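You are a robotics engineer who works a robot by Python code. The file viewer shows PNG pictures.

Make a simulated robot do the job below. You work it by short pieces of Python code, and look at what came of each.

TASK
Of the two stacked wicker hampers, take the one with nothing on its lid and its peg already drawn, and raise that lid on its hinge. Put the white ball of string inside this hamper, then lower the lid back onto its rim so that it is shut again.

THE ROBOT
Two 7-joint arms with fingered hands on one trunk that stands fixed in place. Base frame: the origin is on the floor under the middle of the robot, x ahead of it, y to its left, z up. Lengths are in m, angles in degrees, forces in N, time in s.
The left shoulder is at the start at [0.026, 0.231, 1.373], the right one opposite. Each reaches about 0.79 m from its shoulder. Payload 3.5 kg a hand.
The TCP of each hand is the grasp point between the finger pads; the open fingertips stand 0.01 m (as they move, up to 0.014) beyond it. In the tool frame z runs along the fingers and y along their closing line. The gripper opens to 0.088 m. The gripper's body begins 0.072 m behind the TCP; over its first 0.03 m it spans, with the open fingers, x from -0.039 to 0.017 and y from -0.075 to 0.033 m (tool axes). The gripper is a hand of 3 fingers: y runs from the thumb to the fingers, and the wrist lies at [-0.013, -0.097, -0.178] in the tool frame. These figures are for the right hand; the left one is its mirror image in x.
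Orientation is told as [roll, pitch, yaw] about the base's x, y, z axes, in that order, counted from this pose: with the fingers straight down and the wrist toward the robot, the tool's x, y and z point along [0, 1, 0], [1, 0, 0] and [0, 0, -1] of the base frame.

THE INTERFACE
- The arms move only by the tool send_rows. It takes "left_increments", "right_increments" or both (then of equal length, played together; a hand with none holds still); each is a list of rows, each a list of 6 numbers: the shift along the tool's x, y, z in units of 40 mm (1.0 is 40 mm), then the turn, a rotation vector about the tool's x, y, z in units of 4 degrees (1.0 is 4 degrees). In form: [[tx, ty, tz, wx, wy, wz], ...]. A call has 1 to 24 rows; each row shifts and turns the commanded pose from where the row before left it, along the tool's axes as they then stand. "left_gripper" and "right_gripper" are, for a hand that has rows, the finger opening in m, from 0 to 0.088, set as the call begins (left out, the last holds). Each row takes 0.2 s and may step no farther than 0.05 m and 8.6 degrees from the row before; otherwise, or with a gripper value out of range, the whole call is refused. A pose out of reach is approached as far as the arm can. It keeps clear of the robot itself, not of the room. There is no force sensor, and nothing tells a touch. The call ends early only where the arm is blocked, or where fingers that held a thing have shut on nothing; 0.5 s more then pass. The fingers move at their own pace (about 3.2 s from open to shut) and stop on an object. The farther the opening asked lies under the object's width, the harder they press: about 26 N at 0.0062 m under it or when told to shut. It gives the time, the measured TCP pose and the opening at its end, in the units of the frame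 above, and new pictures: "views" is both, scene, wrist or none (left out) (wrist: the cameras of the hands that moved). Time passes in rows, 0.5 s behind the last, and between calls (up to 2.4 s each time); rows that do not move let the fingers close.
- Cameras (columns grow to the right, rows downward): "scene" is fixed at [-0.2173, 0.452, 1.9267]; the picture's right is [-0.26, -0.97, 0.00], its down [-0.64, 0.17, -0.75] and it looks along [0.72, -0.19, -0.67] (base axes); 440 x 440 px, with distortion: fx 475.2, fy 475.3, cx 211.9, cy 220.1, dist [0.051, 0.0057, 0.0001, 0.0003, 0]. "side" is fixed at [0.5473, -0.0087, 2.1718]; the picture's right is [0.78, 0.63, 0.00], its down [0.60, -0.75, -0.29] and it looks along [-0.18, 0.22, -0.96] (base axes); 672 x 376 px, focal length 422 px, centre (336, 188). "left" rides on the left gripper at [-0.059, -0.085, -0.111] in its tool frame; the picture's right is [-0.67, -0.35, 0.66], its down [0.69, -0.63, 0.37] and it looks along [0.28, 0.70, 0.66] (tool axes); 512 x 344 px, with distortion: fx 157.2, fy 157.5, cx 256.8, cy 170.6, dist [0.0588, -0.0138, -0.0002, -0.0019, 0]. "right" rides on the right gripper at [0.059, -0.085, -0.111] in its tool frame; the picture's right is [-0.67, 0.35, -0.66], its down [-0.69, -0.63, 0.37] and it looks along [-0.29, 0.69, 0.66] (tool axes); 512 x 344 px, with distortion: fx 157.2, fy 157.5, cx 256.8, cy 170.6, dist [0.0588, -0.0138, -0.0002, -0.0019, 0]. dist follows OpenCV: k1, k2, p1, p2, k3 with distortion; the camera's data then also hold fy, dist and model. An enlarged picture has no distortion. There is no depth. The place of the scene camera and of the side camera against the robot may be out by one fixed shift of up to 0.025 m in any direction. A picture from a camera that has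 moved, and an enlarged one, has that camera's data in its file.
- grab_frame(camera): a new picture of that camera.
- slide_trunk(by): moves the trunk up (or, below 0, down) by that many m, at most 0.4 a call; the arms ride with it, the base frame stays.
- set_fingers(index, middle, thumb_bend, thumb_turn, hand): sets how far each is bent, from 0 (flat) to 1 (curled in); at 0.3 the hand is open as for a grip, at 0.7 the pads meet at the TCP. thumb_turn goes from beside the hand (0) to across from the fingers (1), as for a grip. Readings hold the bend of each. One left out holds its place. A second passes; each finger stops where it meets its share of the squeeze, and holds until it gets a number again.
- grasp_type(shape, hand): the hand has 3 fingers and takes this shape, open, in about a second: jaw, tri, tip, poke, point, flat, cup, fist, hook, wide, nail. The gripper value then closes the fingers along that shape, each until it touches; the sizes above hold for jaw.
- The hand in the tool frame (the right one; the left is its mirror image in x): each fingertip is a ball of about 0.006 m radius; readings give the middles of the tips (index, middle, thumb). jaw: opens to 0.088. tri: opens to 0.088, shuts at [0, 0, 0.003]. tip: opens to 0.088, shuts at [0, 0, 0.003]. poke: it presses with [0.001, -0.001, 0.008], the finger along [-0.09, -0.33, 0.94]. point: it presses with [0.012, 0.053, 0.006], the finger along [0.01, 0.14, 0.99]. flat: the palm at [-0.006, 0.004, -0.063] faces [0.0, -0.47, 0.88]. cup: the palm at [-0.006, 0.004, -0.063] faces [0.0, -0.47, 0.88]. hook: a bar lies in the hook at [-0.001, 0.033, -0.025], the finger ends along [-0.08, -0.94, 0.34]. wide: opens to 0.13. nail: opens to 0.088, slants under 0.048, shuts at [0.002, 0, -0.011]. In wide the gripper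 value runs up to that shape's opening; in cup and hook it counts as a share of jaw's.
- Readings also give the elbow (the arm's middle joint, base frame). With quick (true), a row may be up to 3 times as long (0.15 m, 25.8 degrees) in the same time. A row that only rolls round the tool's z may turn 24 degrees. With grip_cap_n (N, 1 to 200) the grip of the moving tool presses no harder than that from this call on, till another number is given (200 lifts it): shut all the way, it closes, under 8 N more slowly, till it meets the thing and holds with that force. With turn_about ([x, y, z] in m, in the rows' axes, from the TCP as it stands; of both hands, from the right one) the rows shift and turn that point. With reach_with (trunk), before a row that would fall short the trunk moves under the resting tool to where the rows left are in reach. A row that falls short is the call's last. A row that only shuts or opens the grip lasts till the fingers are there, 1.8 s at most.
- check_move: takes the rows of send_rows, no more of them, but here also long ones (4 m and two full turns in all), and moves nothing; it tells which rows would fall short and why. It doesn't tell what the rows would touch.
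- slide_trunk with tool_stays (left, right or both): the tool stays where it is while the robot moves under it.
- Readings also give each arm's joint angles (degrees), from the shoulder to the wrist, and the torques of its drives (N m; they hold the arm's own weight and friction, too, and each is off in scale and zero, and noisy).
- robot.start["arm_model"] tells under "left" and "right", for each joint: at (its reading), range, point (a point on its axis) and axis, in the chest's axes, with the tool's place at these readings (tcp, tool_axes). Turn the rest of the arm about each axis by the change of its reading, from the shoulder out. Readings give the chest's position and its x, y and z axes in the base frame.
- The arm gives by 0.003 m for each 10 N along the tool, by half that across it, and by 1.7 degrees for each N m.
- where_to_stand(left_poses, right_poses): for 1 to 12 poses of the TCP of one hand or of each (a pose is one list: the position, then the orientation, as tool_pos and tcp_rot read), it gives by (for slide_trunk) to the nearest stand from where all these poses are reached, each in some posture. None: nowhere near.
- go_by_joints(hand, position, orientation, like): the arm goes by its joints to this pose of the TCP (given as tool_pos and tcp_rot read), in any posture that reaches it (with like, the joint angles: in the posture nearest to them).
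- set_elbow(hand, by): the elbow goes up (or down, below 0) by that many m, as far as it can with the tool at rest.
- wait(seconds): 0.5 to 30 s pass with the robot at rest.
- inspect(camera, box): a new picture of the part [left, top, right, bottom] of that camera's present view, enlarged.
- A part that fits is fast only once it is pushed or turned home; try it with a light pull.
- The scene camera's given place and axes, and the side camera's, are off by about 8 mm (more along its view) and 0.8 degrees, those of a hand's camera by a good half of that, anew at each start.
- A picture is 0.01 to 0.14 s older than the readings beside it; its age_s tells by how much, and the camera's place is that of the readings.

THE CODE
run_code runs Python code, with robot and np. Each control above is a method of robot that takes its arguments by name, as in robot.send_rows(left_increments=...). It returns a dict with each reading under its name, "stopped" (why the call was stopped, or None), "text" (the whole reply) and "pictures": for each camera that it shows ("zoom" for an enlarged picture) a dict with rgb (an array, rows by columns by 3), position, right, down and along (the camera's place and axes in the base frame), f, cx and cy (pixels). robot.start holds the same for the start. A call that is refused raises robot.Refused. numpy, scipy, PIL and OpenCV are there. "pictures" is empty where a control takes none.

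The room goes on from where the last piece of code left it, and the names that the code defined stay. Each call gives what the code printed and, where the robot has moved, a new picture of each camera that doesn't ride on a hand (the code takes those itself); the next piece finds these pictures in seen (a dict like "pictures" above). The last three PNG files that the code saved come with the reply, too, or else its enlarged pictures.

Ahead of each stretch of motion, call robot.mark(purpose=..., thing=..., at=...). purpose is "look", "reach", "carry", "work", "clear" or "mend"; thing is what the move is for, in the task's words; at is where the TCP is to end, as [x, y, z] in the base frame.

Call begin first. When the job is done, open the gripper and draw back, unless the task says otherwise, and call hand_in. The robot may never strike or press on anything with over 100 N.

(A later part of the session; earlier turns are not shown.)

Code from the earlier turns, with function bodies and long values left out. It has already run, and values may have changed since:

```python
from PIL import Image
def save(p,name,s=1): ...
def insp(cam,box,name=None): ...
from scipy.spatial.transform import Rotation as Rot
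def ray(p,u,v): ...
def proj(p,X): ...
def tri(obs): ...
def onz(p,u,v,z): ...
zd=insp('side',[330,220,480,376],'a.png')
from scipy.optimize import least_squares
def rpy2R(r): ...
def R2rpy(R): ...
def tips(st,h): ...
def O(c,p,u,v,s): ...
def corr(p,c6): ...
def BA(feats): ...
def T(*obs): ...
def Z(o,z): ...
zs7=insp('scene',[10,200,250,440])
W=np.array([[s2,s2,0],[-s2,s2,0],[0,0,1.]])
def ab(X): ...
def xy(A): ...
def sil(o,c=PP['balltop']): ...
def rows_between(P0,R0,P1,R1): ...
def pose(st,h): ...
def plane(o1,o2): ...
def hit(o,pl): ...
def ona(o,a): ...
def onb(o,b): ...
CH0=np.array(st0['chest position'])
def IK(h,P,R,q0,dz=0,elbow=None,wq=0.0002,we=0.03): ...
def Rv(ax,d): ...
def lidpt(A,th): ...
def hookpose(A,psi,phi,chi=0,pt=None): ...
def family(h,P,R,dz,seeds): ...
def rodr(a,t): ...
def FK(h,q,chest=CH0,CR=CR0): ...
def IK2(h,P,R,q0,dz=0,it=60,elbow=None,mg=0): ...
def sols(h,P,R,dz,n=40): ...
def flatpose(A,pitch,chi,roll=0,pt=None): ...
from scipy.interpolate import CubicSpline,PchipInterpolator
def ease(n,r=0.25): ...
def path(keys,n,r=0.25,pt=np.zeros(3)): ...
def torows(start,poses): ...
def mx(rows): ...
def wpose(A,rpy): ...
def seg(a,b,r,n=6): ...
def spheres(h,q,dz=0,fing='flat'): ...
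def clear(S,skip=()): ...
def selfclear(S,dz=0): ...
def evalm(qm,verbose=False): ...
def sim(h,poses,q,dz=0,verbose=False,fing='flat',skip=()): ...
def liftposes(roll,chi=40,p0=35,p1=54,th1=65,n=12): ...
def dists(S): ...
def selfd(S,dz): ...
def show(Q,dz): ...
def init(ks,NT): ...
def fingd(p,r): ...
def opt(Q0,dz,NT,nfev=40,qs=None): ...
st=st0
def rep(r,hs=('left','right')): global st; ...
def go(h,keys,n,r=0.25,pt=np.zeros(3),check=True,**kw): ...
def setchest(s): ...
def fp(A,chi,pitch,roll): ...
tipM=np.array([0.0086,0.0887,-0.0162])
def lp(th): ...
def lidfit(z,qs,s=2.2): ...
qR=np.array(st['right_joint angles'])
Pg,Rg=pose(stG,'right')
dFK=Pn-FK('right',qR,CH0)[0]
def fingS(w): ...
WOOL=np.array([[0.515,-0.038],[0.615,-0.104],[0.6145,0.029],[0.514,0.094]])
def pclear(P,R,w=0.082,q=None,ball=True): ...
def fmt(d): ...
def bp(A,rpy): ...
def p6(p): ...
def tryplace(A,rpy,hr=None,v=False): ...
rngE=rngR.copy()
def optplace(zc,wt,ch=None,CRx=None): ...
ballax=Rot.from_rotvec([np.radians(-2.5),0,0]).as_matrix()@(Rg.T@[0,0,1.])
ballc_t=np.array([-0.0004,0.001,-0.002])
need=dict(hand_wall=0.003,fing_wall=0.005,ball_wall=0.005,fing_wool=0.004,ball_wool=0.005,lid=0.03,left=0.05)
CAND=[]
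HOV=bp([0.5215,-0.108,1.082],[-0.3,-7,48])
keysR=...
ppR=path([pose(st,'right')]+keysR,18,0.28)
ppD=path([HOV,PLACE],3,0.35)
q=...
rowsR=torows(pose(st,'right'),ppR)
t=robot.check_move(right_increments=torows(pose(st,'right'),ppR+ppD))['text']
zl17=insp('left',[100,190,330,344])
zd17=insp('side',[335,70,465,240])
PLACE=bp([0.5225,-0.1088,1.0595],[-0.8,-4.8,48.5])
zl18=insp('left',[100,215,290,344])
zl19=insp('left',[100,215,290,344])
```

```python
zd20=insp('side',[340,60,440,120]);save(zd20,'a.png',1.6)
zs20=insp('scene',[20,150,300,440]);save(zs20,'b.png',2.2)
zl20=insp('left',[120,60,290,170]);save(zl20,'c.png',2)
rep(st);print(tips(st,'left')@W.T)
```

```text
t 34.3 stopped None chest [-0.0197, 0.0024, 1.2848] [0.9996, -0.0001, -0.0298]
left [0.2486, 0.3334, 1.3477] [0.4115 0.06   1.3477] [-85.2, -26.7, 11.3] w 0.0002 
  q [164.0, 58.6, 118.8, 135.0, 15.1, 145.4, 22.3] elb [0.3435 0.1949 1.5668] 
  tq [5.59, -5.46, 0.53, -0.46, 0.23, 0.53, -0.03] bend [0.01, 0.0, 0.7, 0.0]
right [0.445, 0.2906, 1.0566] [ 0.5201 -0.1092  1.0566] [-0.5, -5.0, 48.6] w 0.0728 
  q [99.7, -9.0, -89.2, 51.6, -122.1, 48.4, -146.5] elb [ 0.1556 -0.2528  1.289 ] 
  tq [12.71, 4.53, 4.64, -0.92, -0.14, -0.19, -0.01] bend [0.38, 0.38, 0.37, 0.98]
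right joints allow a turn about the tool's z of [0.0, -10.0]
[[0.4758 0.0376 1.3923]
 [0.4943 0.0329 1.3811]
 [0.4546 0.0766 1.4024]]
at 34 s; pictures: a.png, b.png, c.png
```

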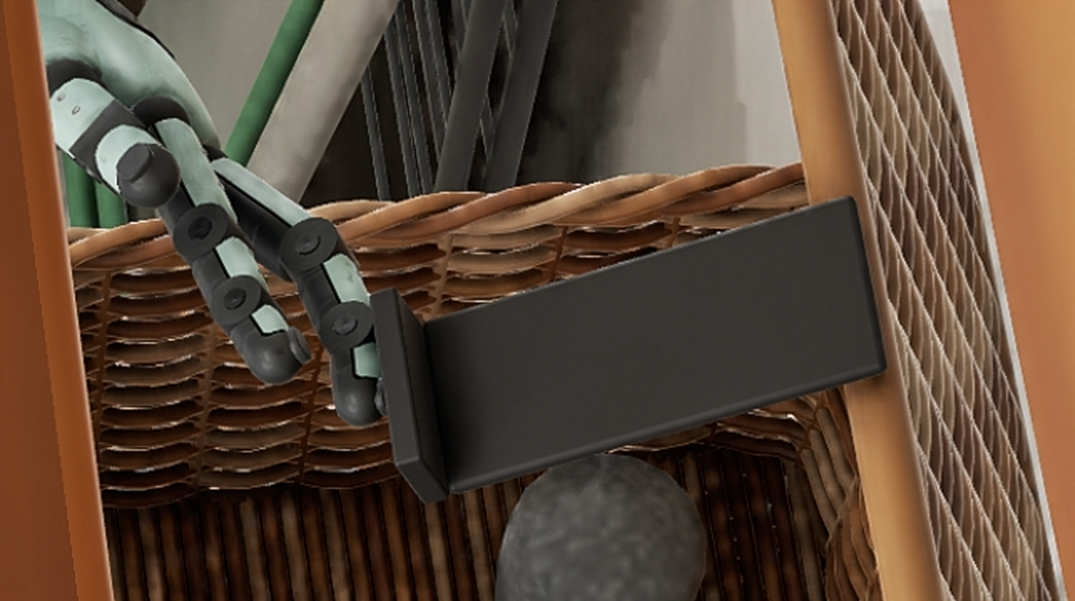

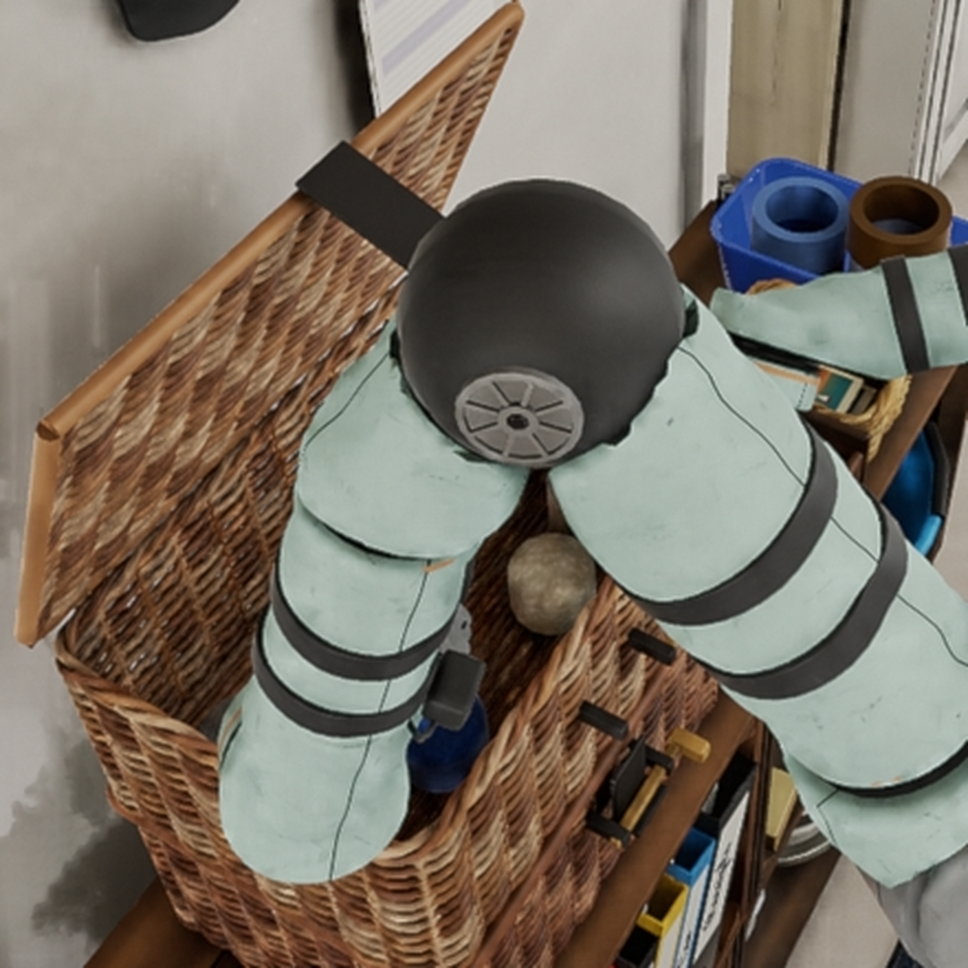

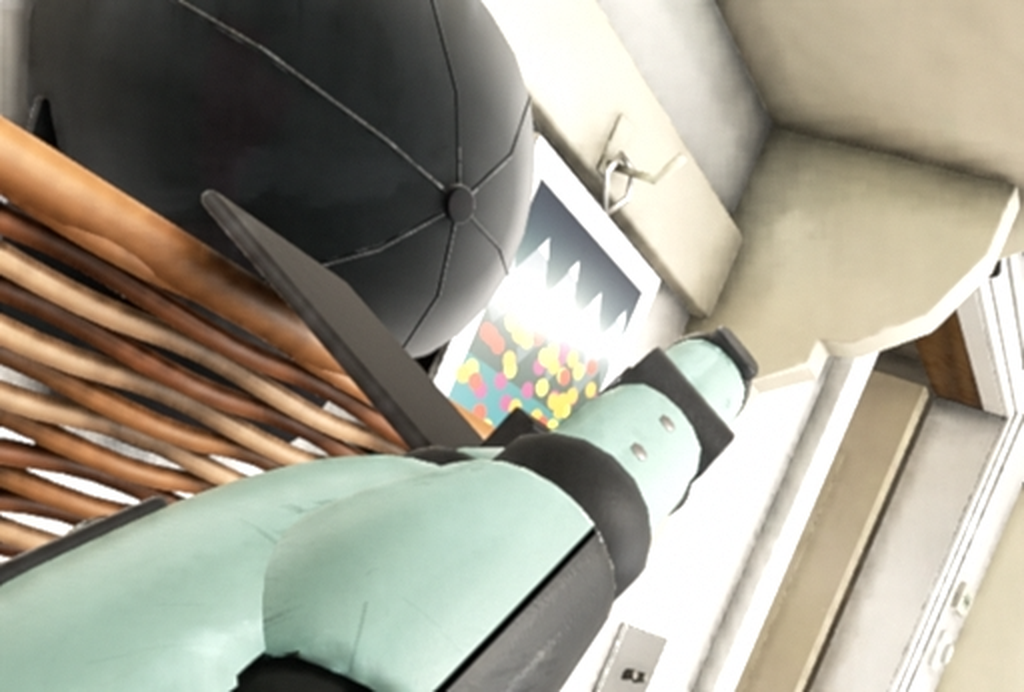

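```python
setchest(st);qR=np.array(st['right_joint angles']);qL=np.array(st['left_joint angles'])
OUT=bp([0.44,-0.34,1.20],[0,-19,30])
ppO=path([pose(st,'right'),bp([0.521,-0.108,1.09],[0,-8,48]),bp([0.517,-0.112,1.165],[1,-14,45]),bp([0.50,-0.17,1.20],[1,-16,41]),OUT],12,0.3)
q=qR
for P,R in ppO:
    q,e,ea,pts=IK2('right',P-dFK,R,q,mg=1);print(q.round(0),ab(P).round(3),list(fmt(pclear(P,R,0.088,q,ball=False)).values()))
LCt=PchipInterpolator([0,11,24,66],np.array([[0.4055,0.027,1.0505],[0.4065,0.027,1.0505],[0.409,0.028,1.0505],[0.408,0.029,1.0505]]))
tt=66-52*ease(15,0.25)
rowsR=torows(pose(st,'right'),ppO)+[[0.]*6]*12
rowsL=[[0.]*6]*9+torows(pose(st,'left'),[lp(t) for t in tt]);print(mx(rowsR),mx(rowsL),tt)
print(sim('left',[lp(t) for t in np.linspace(66,0,23)],qL,0,False,None))
t=robot.check_move(left_increments=rowsL,right_increments=rowsR)['text'];print(t)
print(robot.check_move(left_increments=torows(pose(st,'left'),[lp(t) for t in np.linspace(63,-1.5,22)]))['text'])
```

```text
[ 100.   -8.  -89.   54. -123.   49. -144.] [ 0.52  -0.109  1.062] [3, 14, 1042, 21, 1044, 123, 169]
[ 102.   -6.  -89.   57. -125.   49. -141.] [ 0.52  -0.108  1.08 ] [14, 13, 1043, 34, 1049, 116, 162]
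[ 105.   -3.  -87.   62. -128.   50. -136.] [ 0.52  -0.108  1.111] [20, 11, 1043, 62, 1067, 105, 150]
[ 108.    1.  -86.   68. -131.   52. -131.] [ 0.518 -0.11   1.153] [49, 17, 1040, 103, 1100, 91, 140]
[ 110.    6.  -85.   73. -132.   54. -128.] [ 0.511 -0.128  1.183] [75, 26, 1033, 136, 1135, 86, 135]
[ 110.   13.  -85.   79. -134.   54. -127.] [ 0.499 -0.171  1.198] [87, 32, 1039, 165, 1173, 91, 157]
[ 109.   19.  -86.   84. -137.   55. -124.] [ 0.487 -0.209  1.198] [92, 47, 1058, 186, 1195, 109, 186]
[ 107.   25.  -87.   88. -139.   55. -122.] [ 0.474 -0.248  1.198] [108, 77, 1091, 213, 1223, 139, 218]
[ 106.   30.  -88.   91. -141.   54. -121.] [ 0.46  -0.287  1.198] [132, 111, 1127, 244, 1254, 173, 250]
[ 105.   34.  -89.   93. -142.   54. -121.] [ 0.449 -0.316  1.198] [150, 138, 1155, 270, 1279, 201, 275]
[ 104.   36.  -89.   94. -142.   54. -121.] [ 0.442 -0.334  1.198] [158, 156, 1173, 286, 1295, 219, 290]
[ 104.   37.  -89.   94. -142.   54. -121.] [ 0.44  -0.34   1.198] [161, 161, 1179, 292, 1301, 225, 296]
(np.float64(0.047), np.float64(3.7)) (np.float64(0.0294), np.float64(7.9)) [65.3837 63.5348 60.4533 56.1778 51.5556 46.9333 42.3111 37.6889 33.0667 28.4444 23.8222 19.5467 16.4652 14.6163 14.    ]
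(array([150.4841, 146.    , 126.3185, 124.0664,  54.269 ,  81.1744, -58.2944]), np.float64(0.0001), (0.021, 'hamper', 12), 350, np.float64(1.0))
every row is in reach
left fingertips at the last pose, as now bent (base frame): [[0.247, 0.278, 1.124], [0.253, 0.298, 1.128], [0.207, 0.257, 1.118]]
right fingertips at the last pose, as now bent (base frame): [[0.584, 0.095, 1.208], [0.591, 0.083, 1.209], [0.517, 0.051, 1.182]]
every row is in reach
left fingertips at the last pose, as now bent (base frame): [[0.26, 0.289, 1.039], [0.265, 0.309, 1.046], [0.222, 0.265, 1.033]]
at 34 s; pictures: scene, side
```

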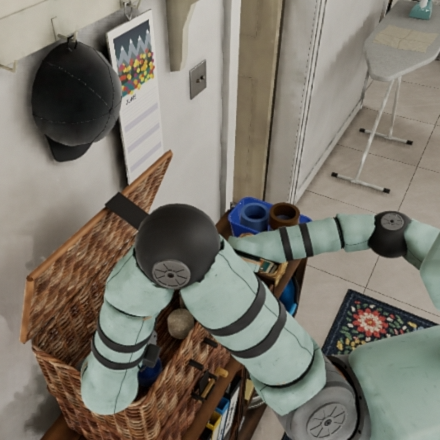

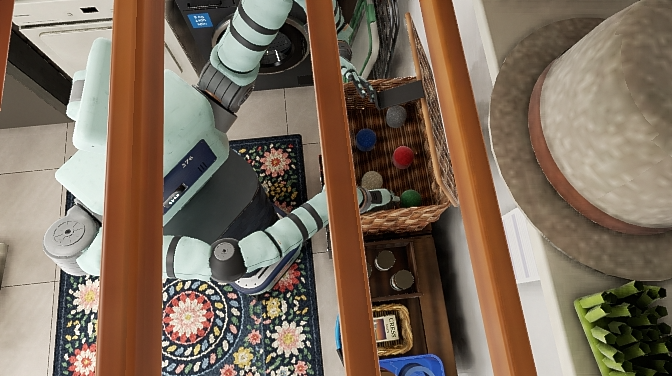

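```python
robot.mark(purpose='clear',thing='white ball of string',at=OUT[0].round(4).tolist())
rep(robot.send_rows(right_increments=rowsR[:12],right_gripper=0.088))
print(tips(st,'left')@W.T)
zl21=insp('left',[100,215,290,344]);save(zl21,'a.png',2)
zd21=insp('side',[335,70,465,240]);save(zd21,'b.png',2)
```

```text
t 37.2 stopped None chest [-0.0196, 0.0021, 1.2835] [0.9995, 0.0, -0.0302]
left [0.2486, 0.3334, 1.3477] [0.4115 0.06   1.3477] [-85.2, -26.7, 11.3] w 0.0002 
  q [164.1, 58.8, 118.6, 134.8, 14.9, 145.5, 22.4] elb [0.3393 0.1947 1.5681] 
  tq [5.3, -5.15, 0.64, -0.41, 0.26, 0.51, -0.02] bend [0.02, 0.0, 0.7, 0.0]
right [0.5514, 0.0701, 1.1995] [ 0.4395 -0.3403  1.1995] [-0.1, -19.0, 29.9] w 0.082 
  q [104.7, 36.4, -89.7, 93.4, -141.6, 53.5, -120.8] elb [ 0.0349 -0.4272  1.3884] 
  tq [14.56, 3.52, 5.97, -1.53, -0.19, -0.06, -0.03] bend [0.31, 0.3, 0.34, 0.97]
right joints allow a turn about the tool's z of [110.0, -30.0]
[[0.4749 0.0378 1.392 ]
 [0.4892 0.0286 1.3806]
 [0.4546 0.0766 1.4024]]
at 37 s; pictures: scene, side, a.png, b.png
```

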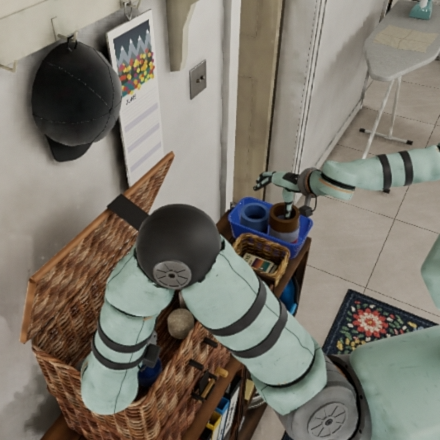

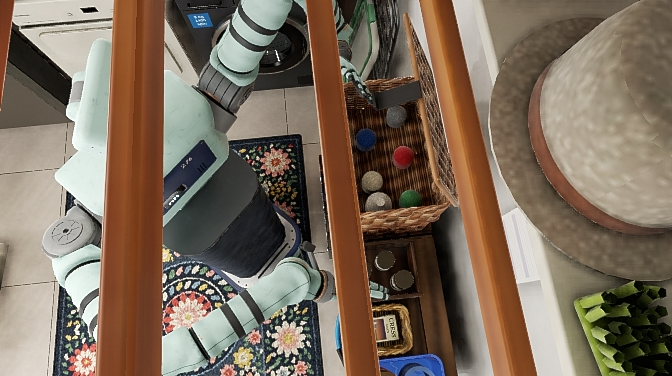

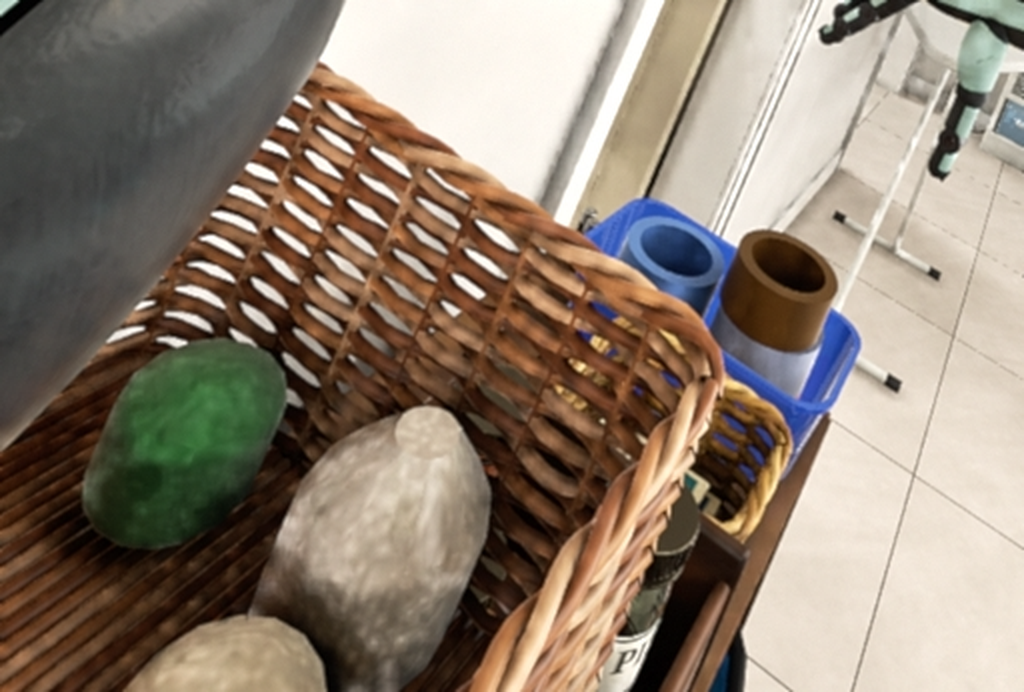

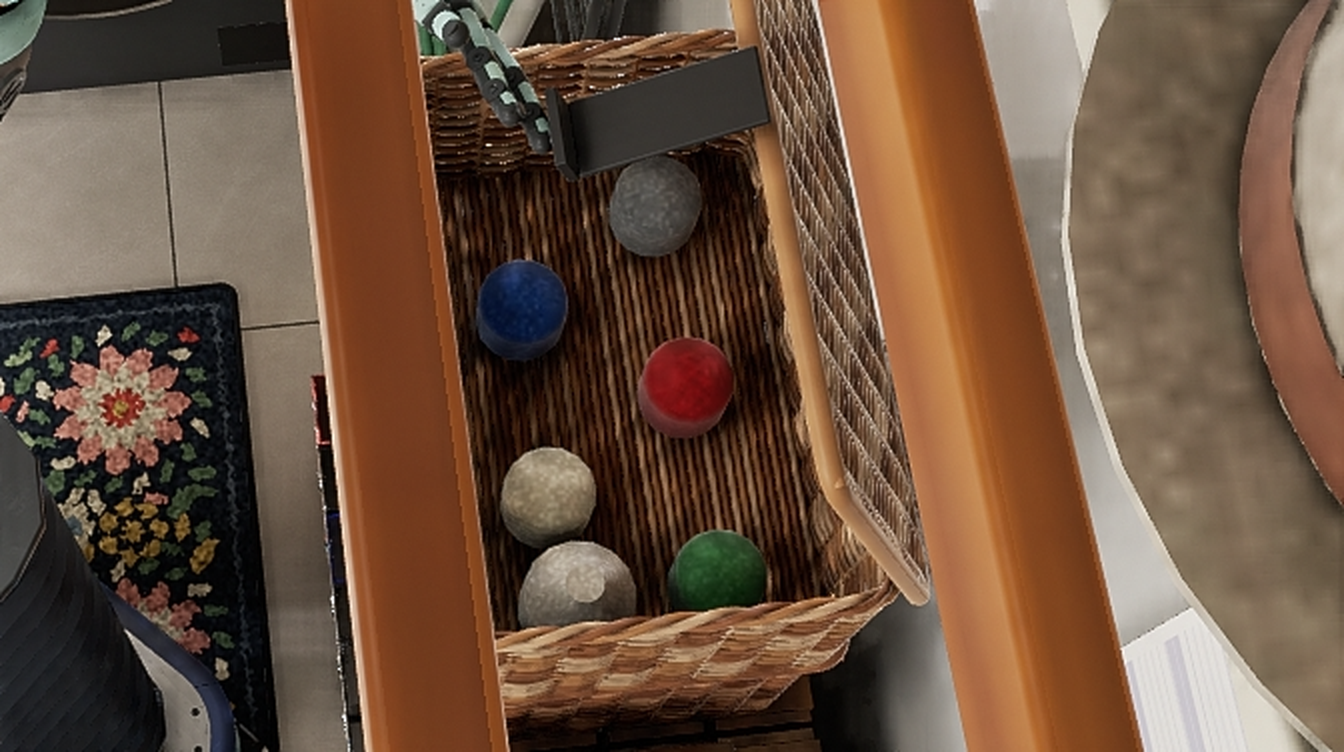

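```python
n=22;t_=(np.arange(n*20)+.5)/(n*20);v=np.minimum(1,np.minimum(t_/0.2,(1-t_)/0.42));tt=66-67.2*(np.cumsum(v)/v.sum())[19::20];print(tt)
rowsL=torows(pose(st,'left'),[lp(t) for t in tt]);print(mx(rowsL),[float(fingd(*lp(t)).min().round(4)) for t in tt[-8:]])
t=robot.check_move(left_increments=rowsL)['text'];assert t.startswith('every row'),t
robot.mark(purpose='work',thing='lid of the upper hamper',at=lp(tt[-1])[0].round(4).tolist())
rep(robot.send_rows(left_increments=rowsL,views='wrist'))
print(tips(st,'left')@W.T)
save(st['pictures']['left'],'a.png',2)
zs22=insp('scene',[170,305,262,397]);save(zs22,'b.png',2.2)
```

```text
[65.4969 63.9878 61.4725 57.9511 53.6047 49.1779 44.751  40.3241 35.8972 31.4704 27.0435 22.6166 18.2035 14.1312 10.5379  7.4238  4.7887  2.6328  0.9559
 -0.2418 -0.9605 -1.2   ]
(np.float64(0.0281), np.float64(8.1)) [0.024, 0.013, 0.0093, 0.0077, 0.0105, 0.0121, 0.0108, 0.0103]
t 41.8 stopped None chest [-0.0183, 0.0015, 1.2842] [0.9996, 0.0, -0.0299]
left [0.2263, 0.2825, 0.9656] [0.3598 0.0397 0.9656] [-19.8, -51.4, 12.3] w 0.0002 
  q [154.4, 146.0, 121.8, 121.8, 53.9, 84.3, -58.9] elb [0.3154 0.3864 1.1974] 
  tq [-0.94, -5.73, 1.59, 4.22, -0.2, 0.21, 0.0] bend [0.03, 0.0, 0.7, 0.0]
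right [0.5512, 0.0701, 1.1995] [ 0.4393 -0.3402  1.1995] [-0.2, -19.0, 29.9] w 0.082 
  q [104.8, 36.4, -89.7, 93.3, -141.4, 53.5, -120.9] elb [ 0.0284 -0.432   1.3853] 
  tq [14.45, 3.82, 5.93, -1.77, -0.25, -0.1, 0.02] bend [0.31, 0.3, 0.34, 0.97]
left joints allow a turn about the tool's z of [160.0, -20.0]
[[0.3863 0.019  1.0367]
 [0.4054 0.0271 1.0434]
 [0.3428 0.0294 1.0343]]
at 42 s; pictures: scene, side, a.png, b.png
```

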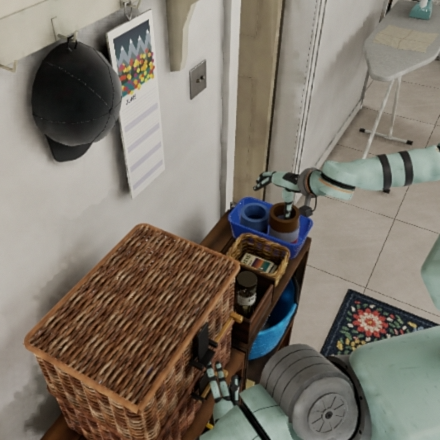

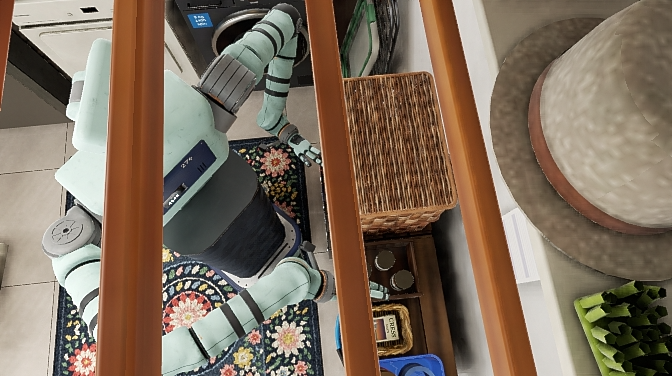

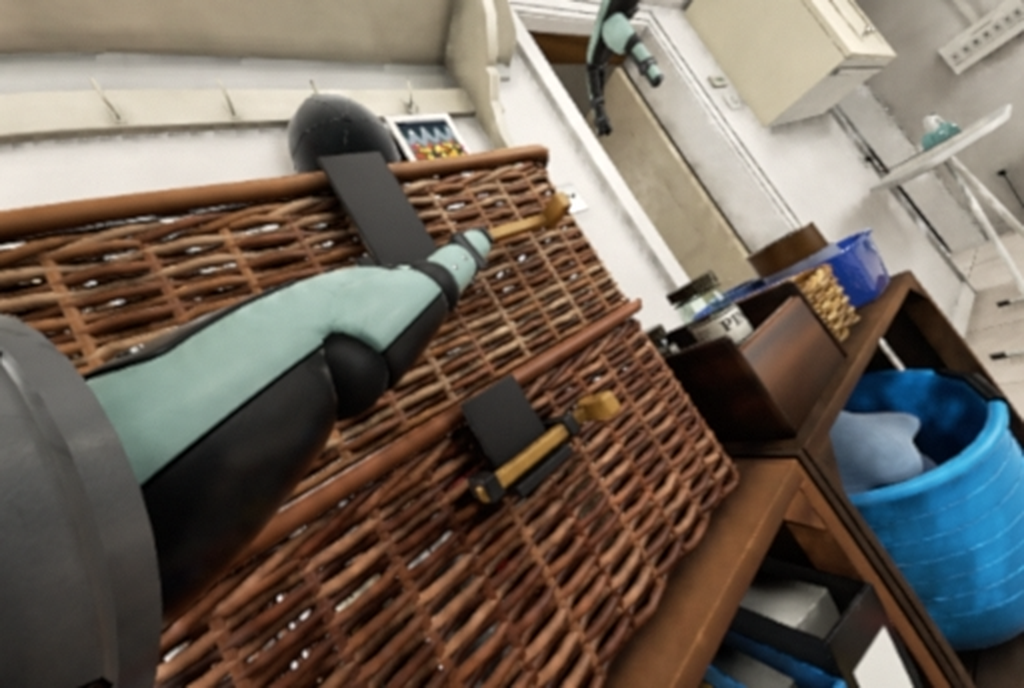

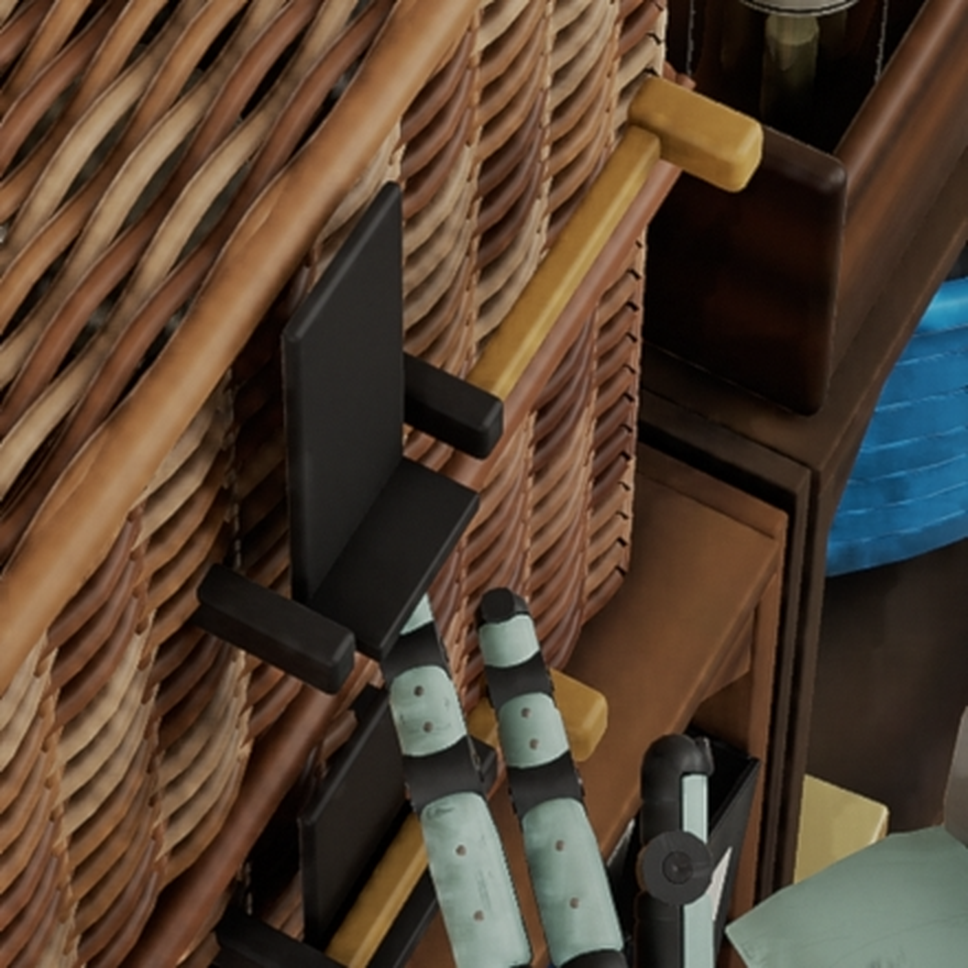

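```python
setchest(st);qL=np.array(st['left_joint angles'])
END=fp([0.295,0.125,1.085],62,10,-14)
ppE=path([pose(st,'left'),fp([0.378,0.051,1.044],50,11.5,-12.5),END],8,0.35,tipM)
print(sim('left',ppE,qL,0,False,None),[float(fingd(*p).min().round(4)) for p in ppE],clear(spheres('left',sim('left',ppE,qL)[0])))
rowsL=torows(pose(st,'left'),ppE);print(mx(rowsL))
t=robot.check_move(left_increments=rowsL)['text'];assert t.startswith('every row'),t
robot.mark(purpose='clear',thing='lid of the upper hamper',at=END[0].round(4).tolist())
rep(robot.send_rows(left_increments=rowsL,left_gripper=0.088,views='wrist'))
save(st['pictures']['left'],'a.png',2)
z=insp('scene',[10,200,250,440]);z2=insp('side',[330,220,480,376])
Image.fromarray(np.hstack([zs7['rgb'],z['rgb']])).resize((1584,792),Image.LANCZOS).save('b.png')
Image.fromarray(np.hstack([zd['rgb'],z2['rgb']])).save('c.png')
```

```text
(array([135.8521, 130.6644, 112.9247, 121.9446,  19.0874, 101.559 , -54.6305]), np.float64(0.0001), (0.051, 'hasp', 18), 103, np.float64(1.9)) [0.0165, 0.0186, 0.0264, 0.0458, 0.0708, 0.0944, 0.1087, 0.1136] (0.104, 'hasp', 23)
(np.float64(0.0315), np.float64(3.3))
t 43.9 stopped None chest [-0.0186, 0.0016, 1.2842] [0.9996, 0.0, -0.0296]
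left [0.0704, 0.2887, 1.0119] [0.2539 0.1544 1.0119] [-20.8, -48.8, -3.3] w 0.0002 
  q [136.0, 130.7, 112.8, 121.7, 19.1, 101.8, -54.9] elb [0.3235 0.4068 1.2867] 
  tq [-3.17, -5.1, -0.45, 2.85, -0.27, 0.31, 0.09] bend [0.01, 0.0, 0.7, 0.0]
right [0.5511, 0.07, 1.1995] [ 0.4392 -0.3402  1.1995] [-0.2, -19.0, 29.9] w 0.082 
  q [104.8, 36.4, -89.7, 93.3, -141.4, 53.5, -121.0] elb [ 0.0284 -0.432   1.3853] 
  tq [14.52, 4.16, 5.77, -1.56, -0.27, -0.07, 0.02] bend [0.31, 0.3, 0.34, 0.97]
left joints allow a turn about the tool's z of [130.0, -80.0]
at 44 s; pictures: scene, side, a.png, b.png, c.png
```

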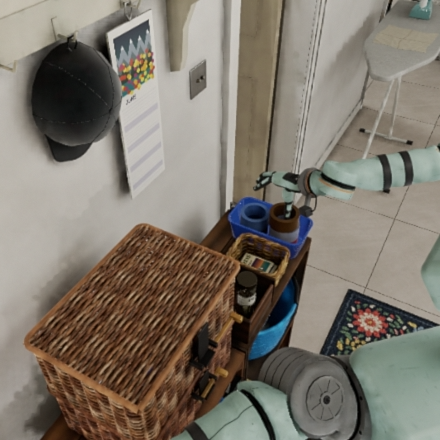

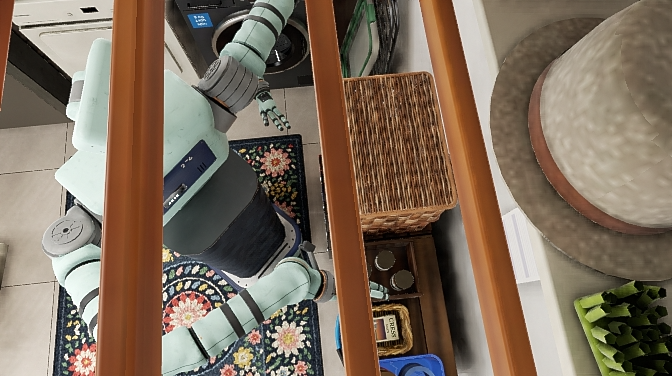

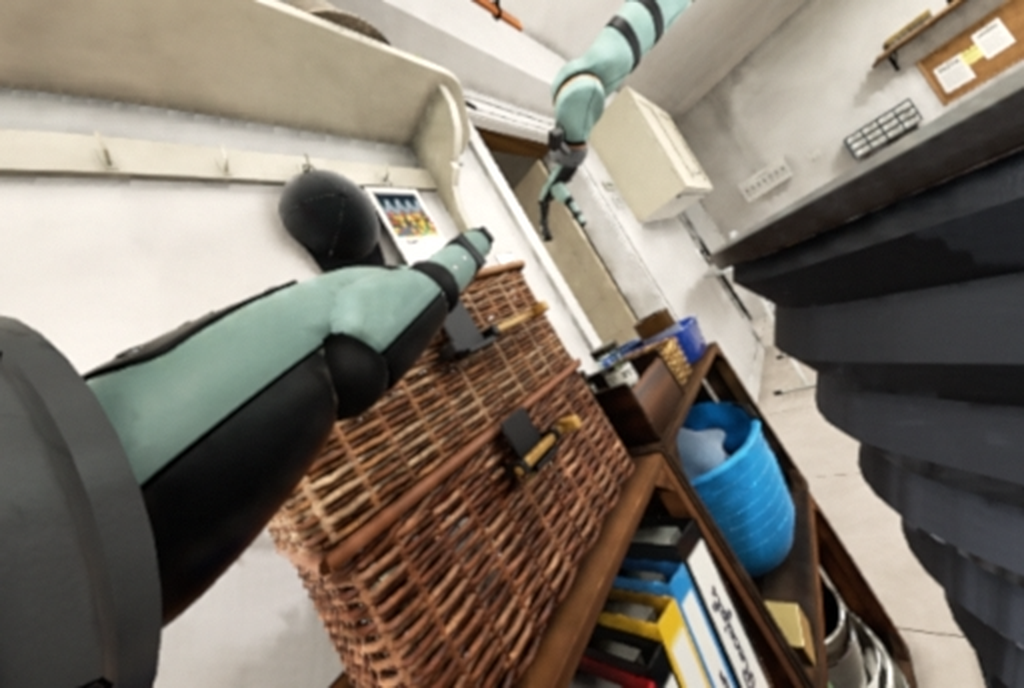

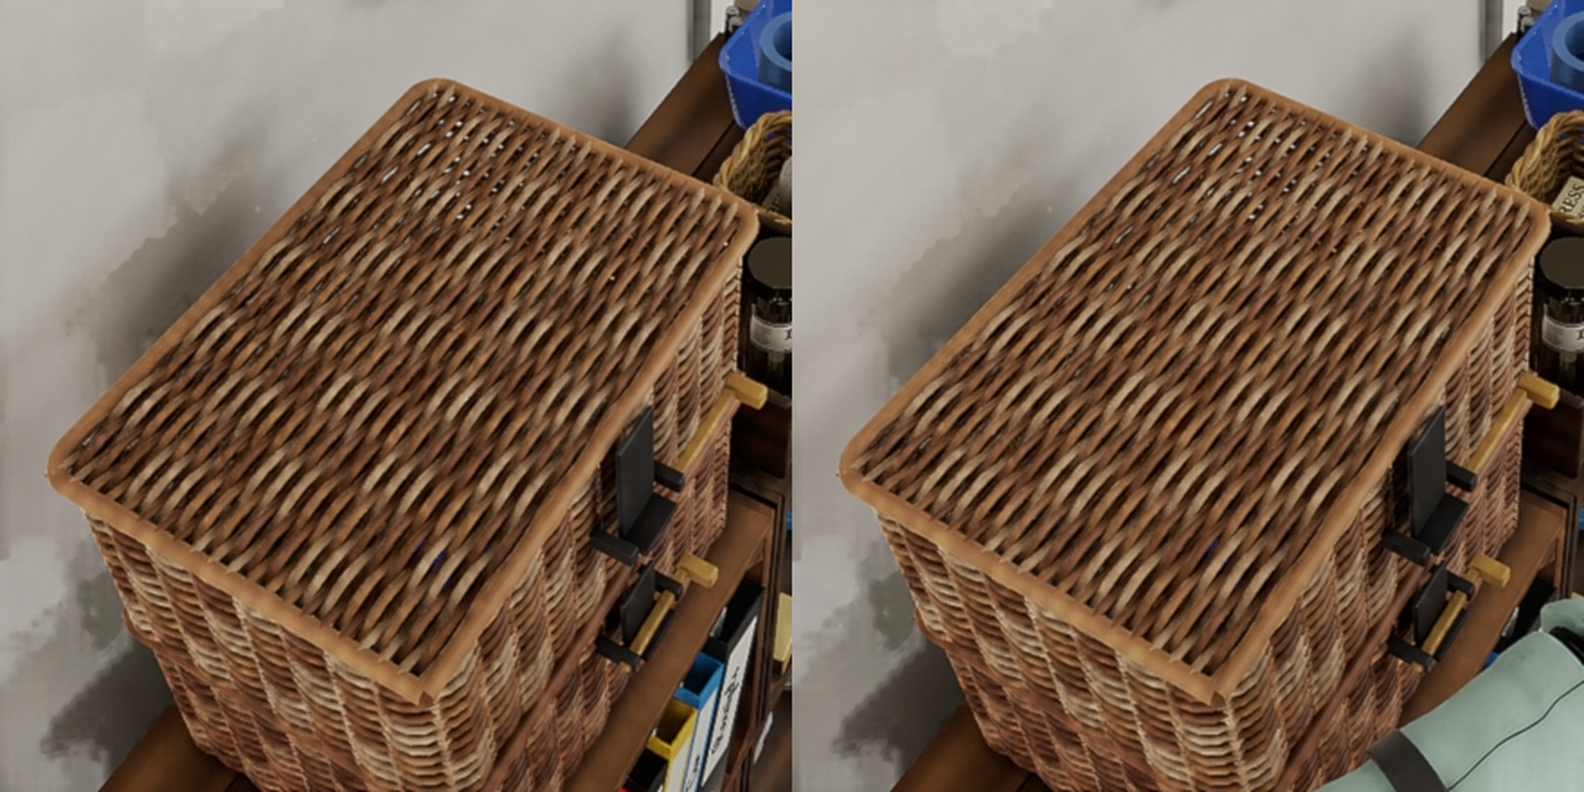

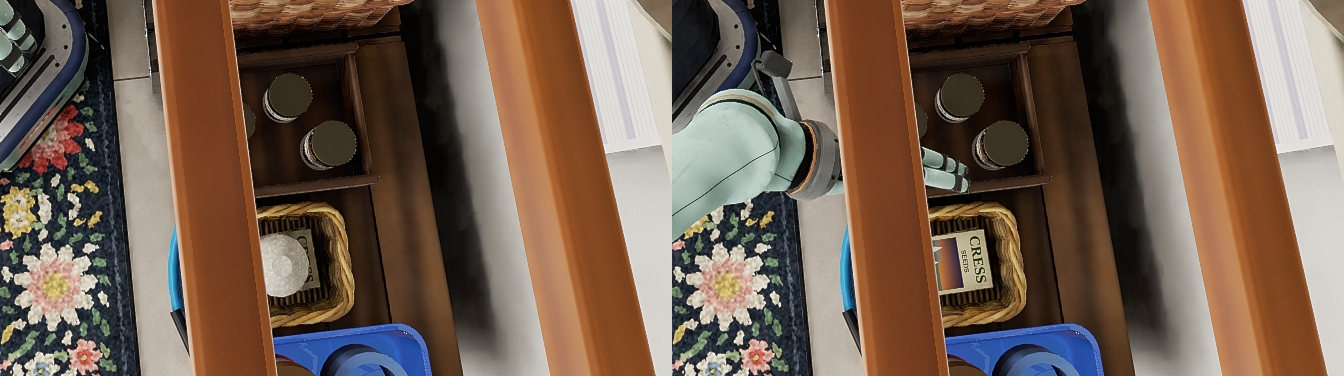

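Request:
hand_in()

```text
Handed in.
```

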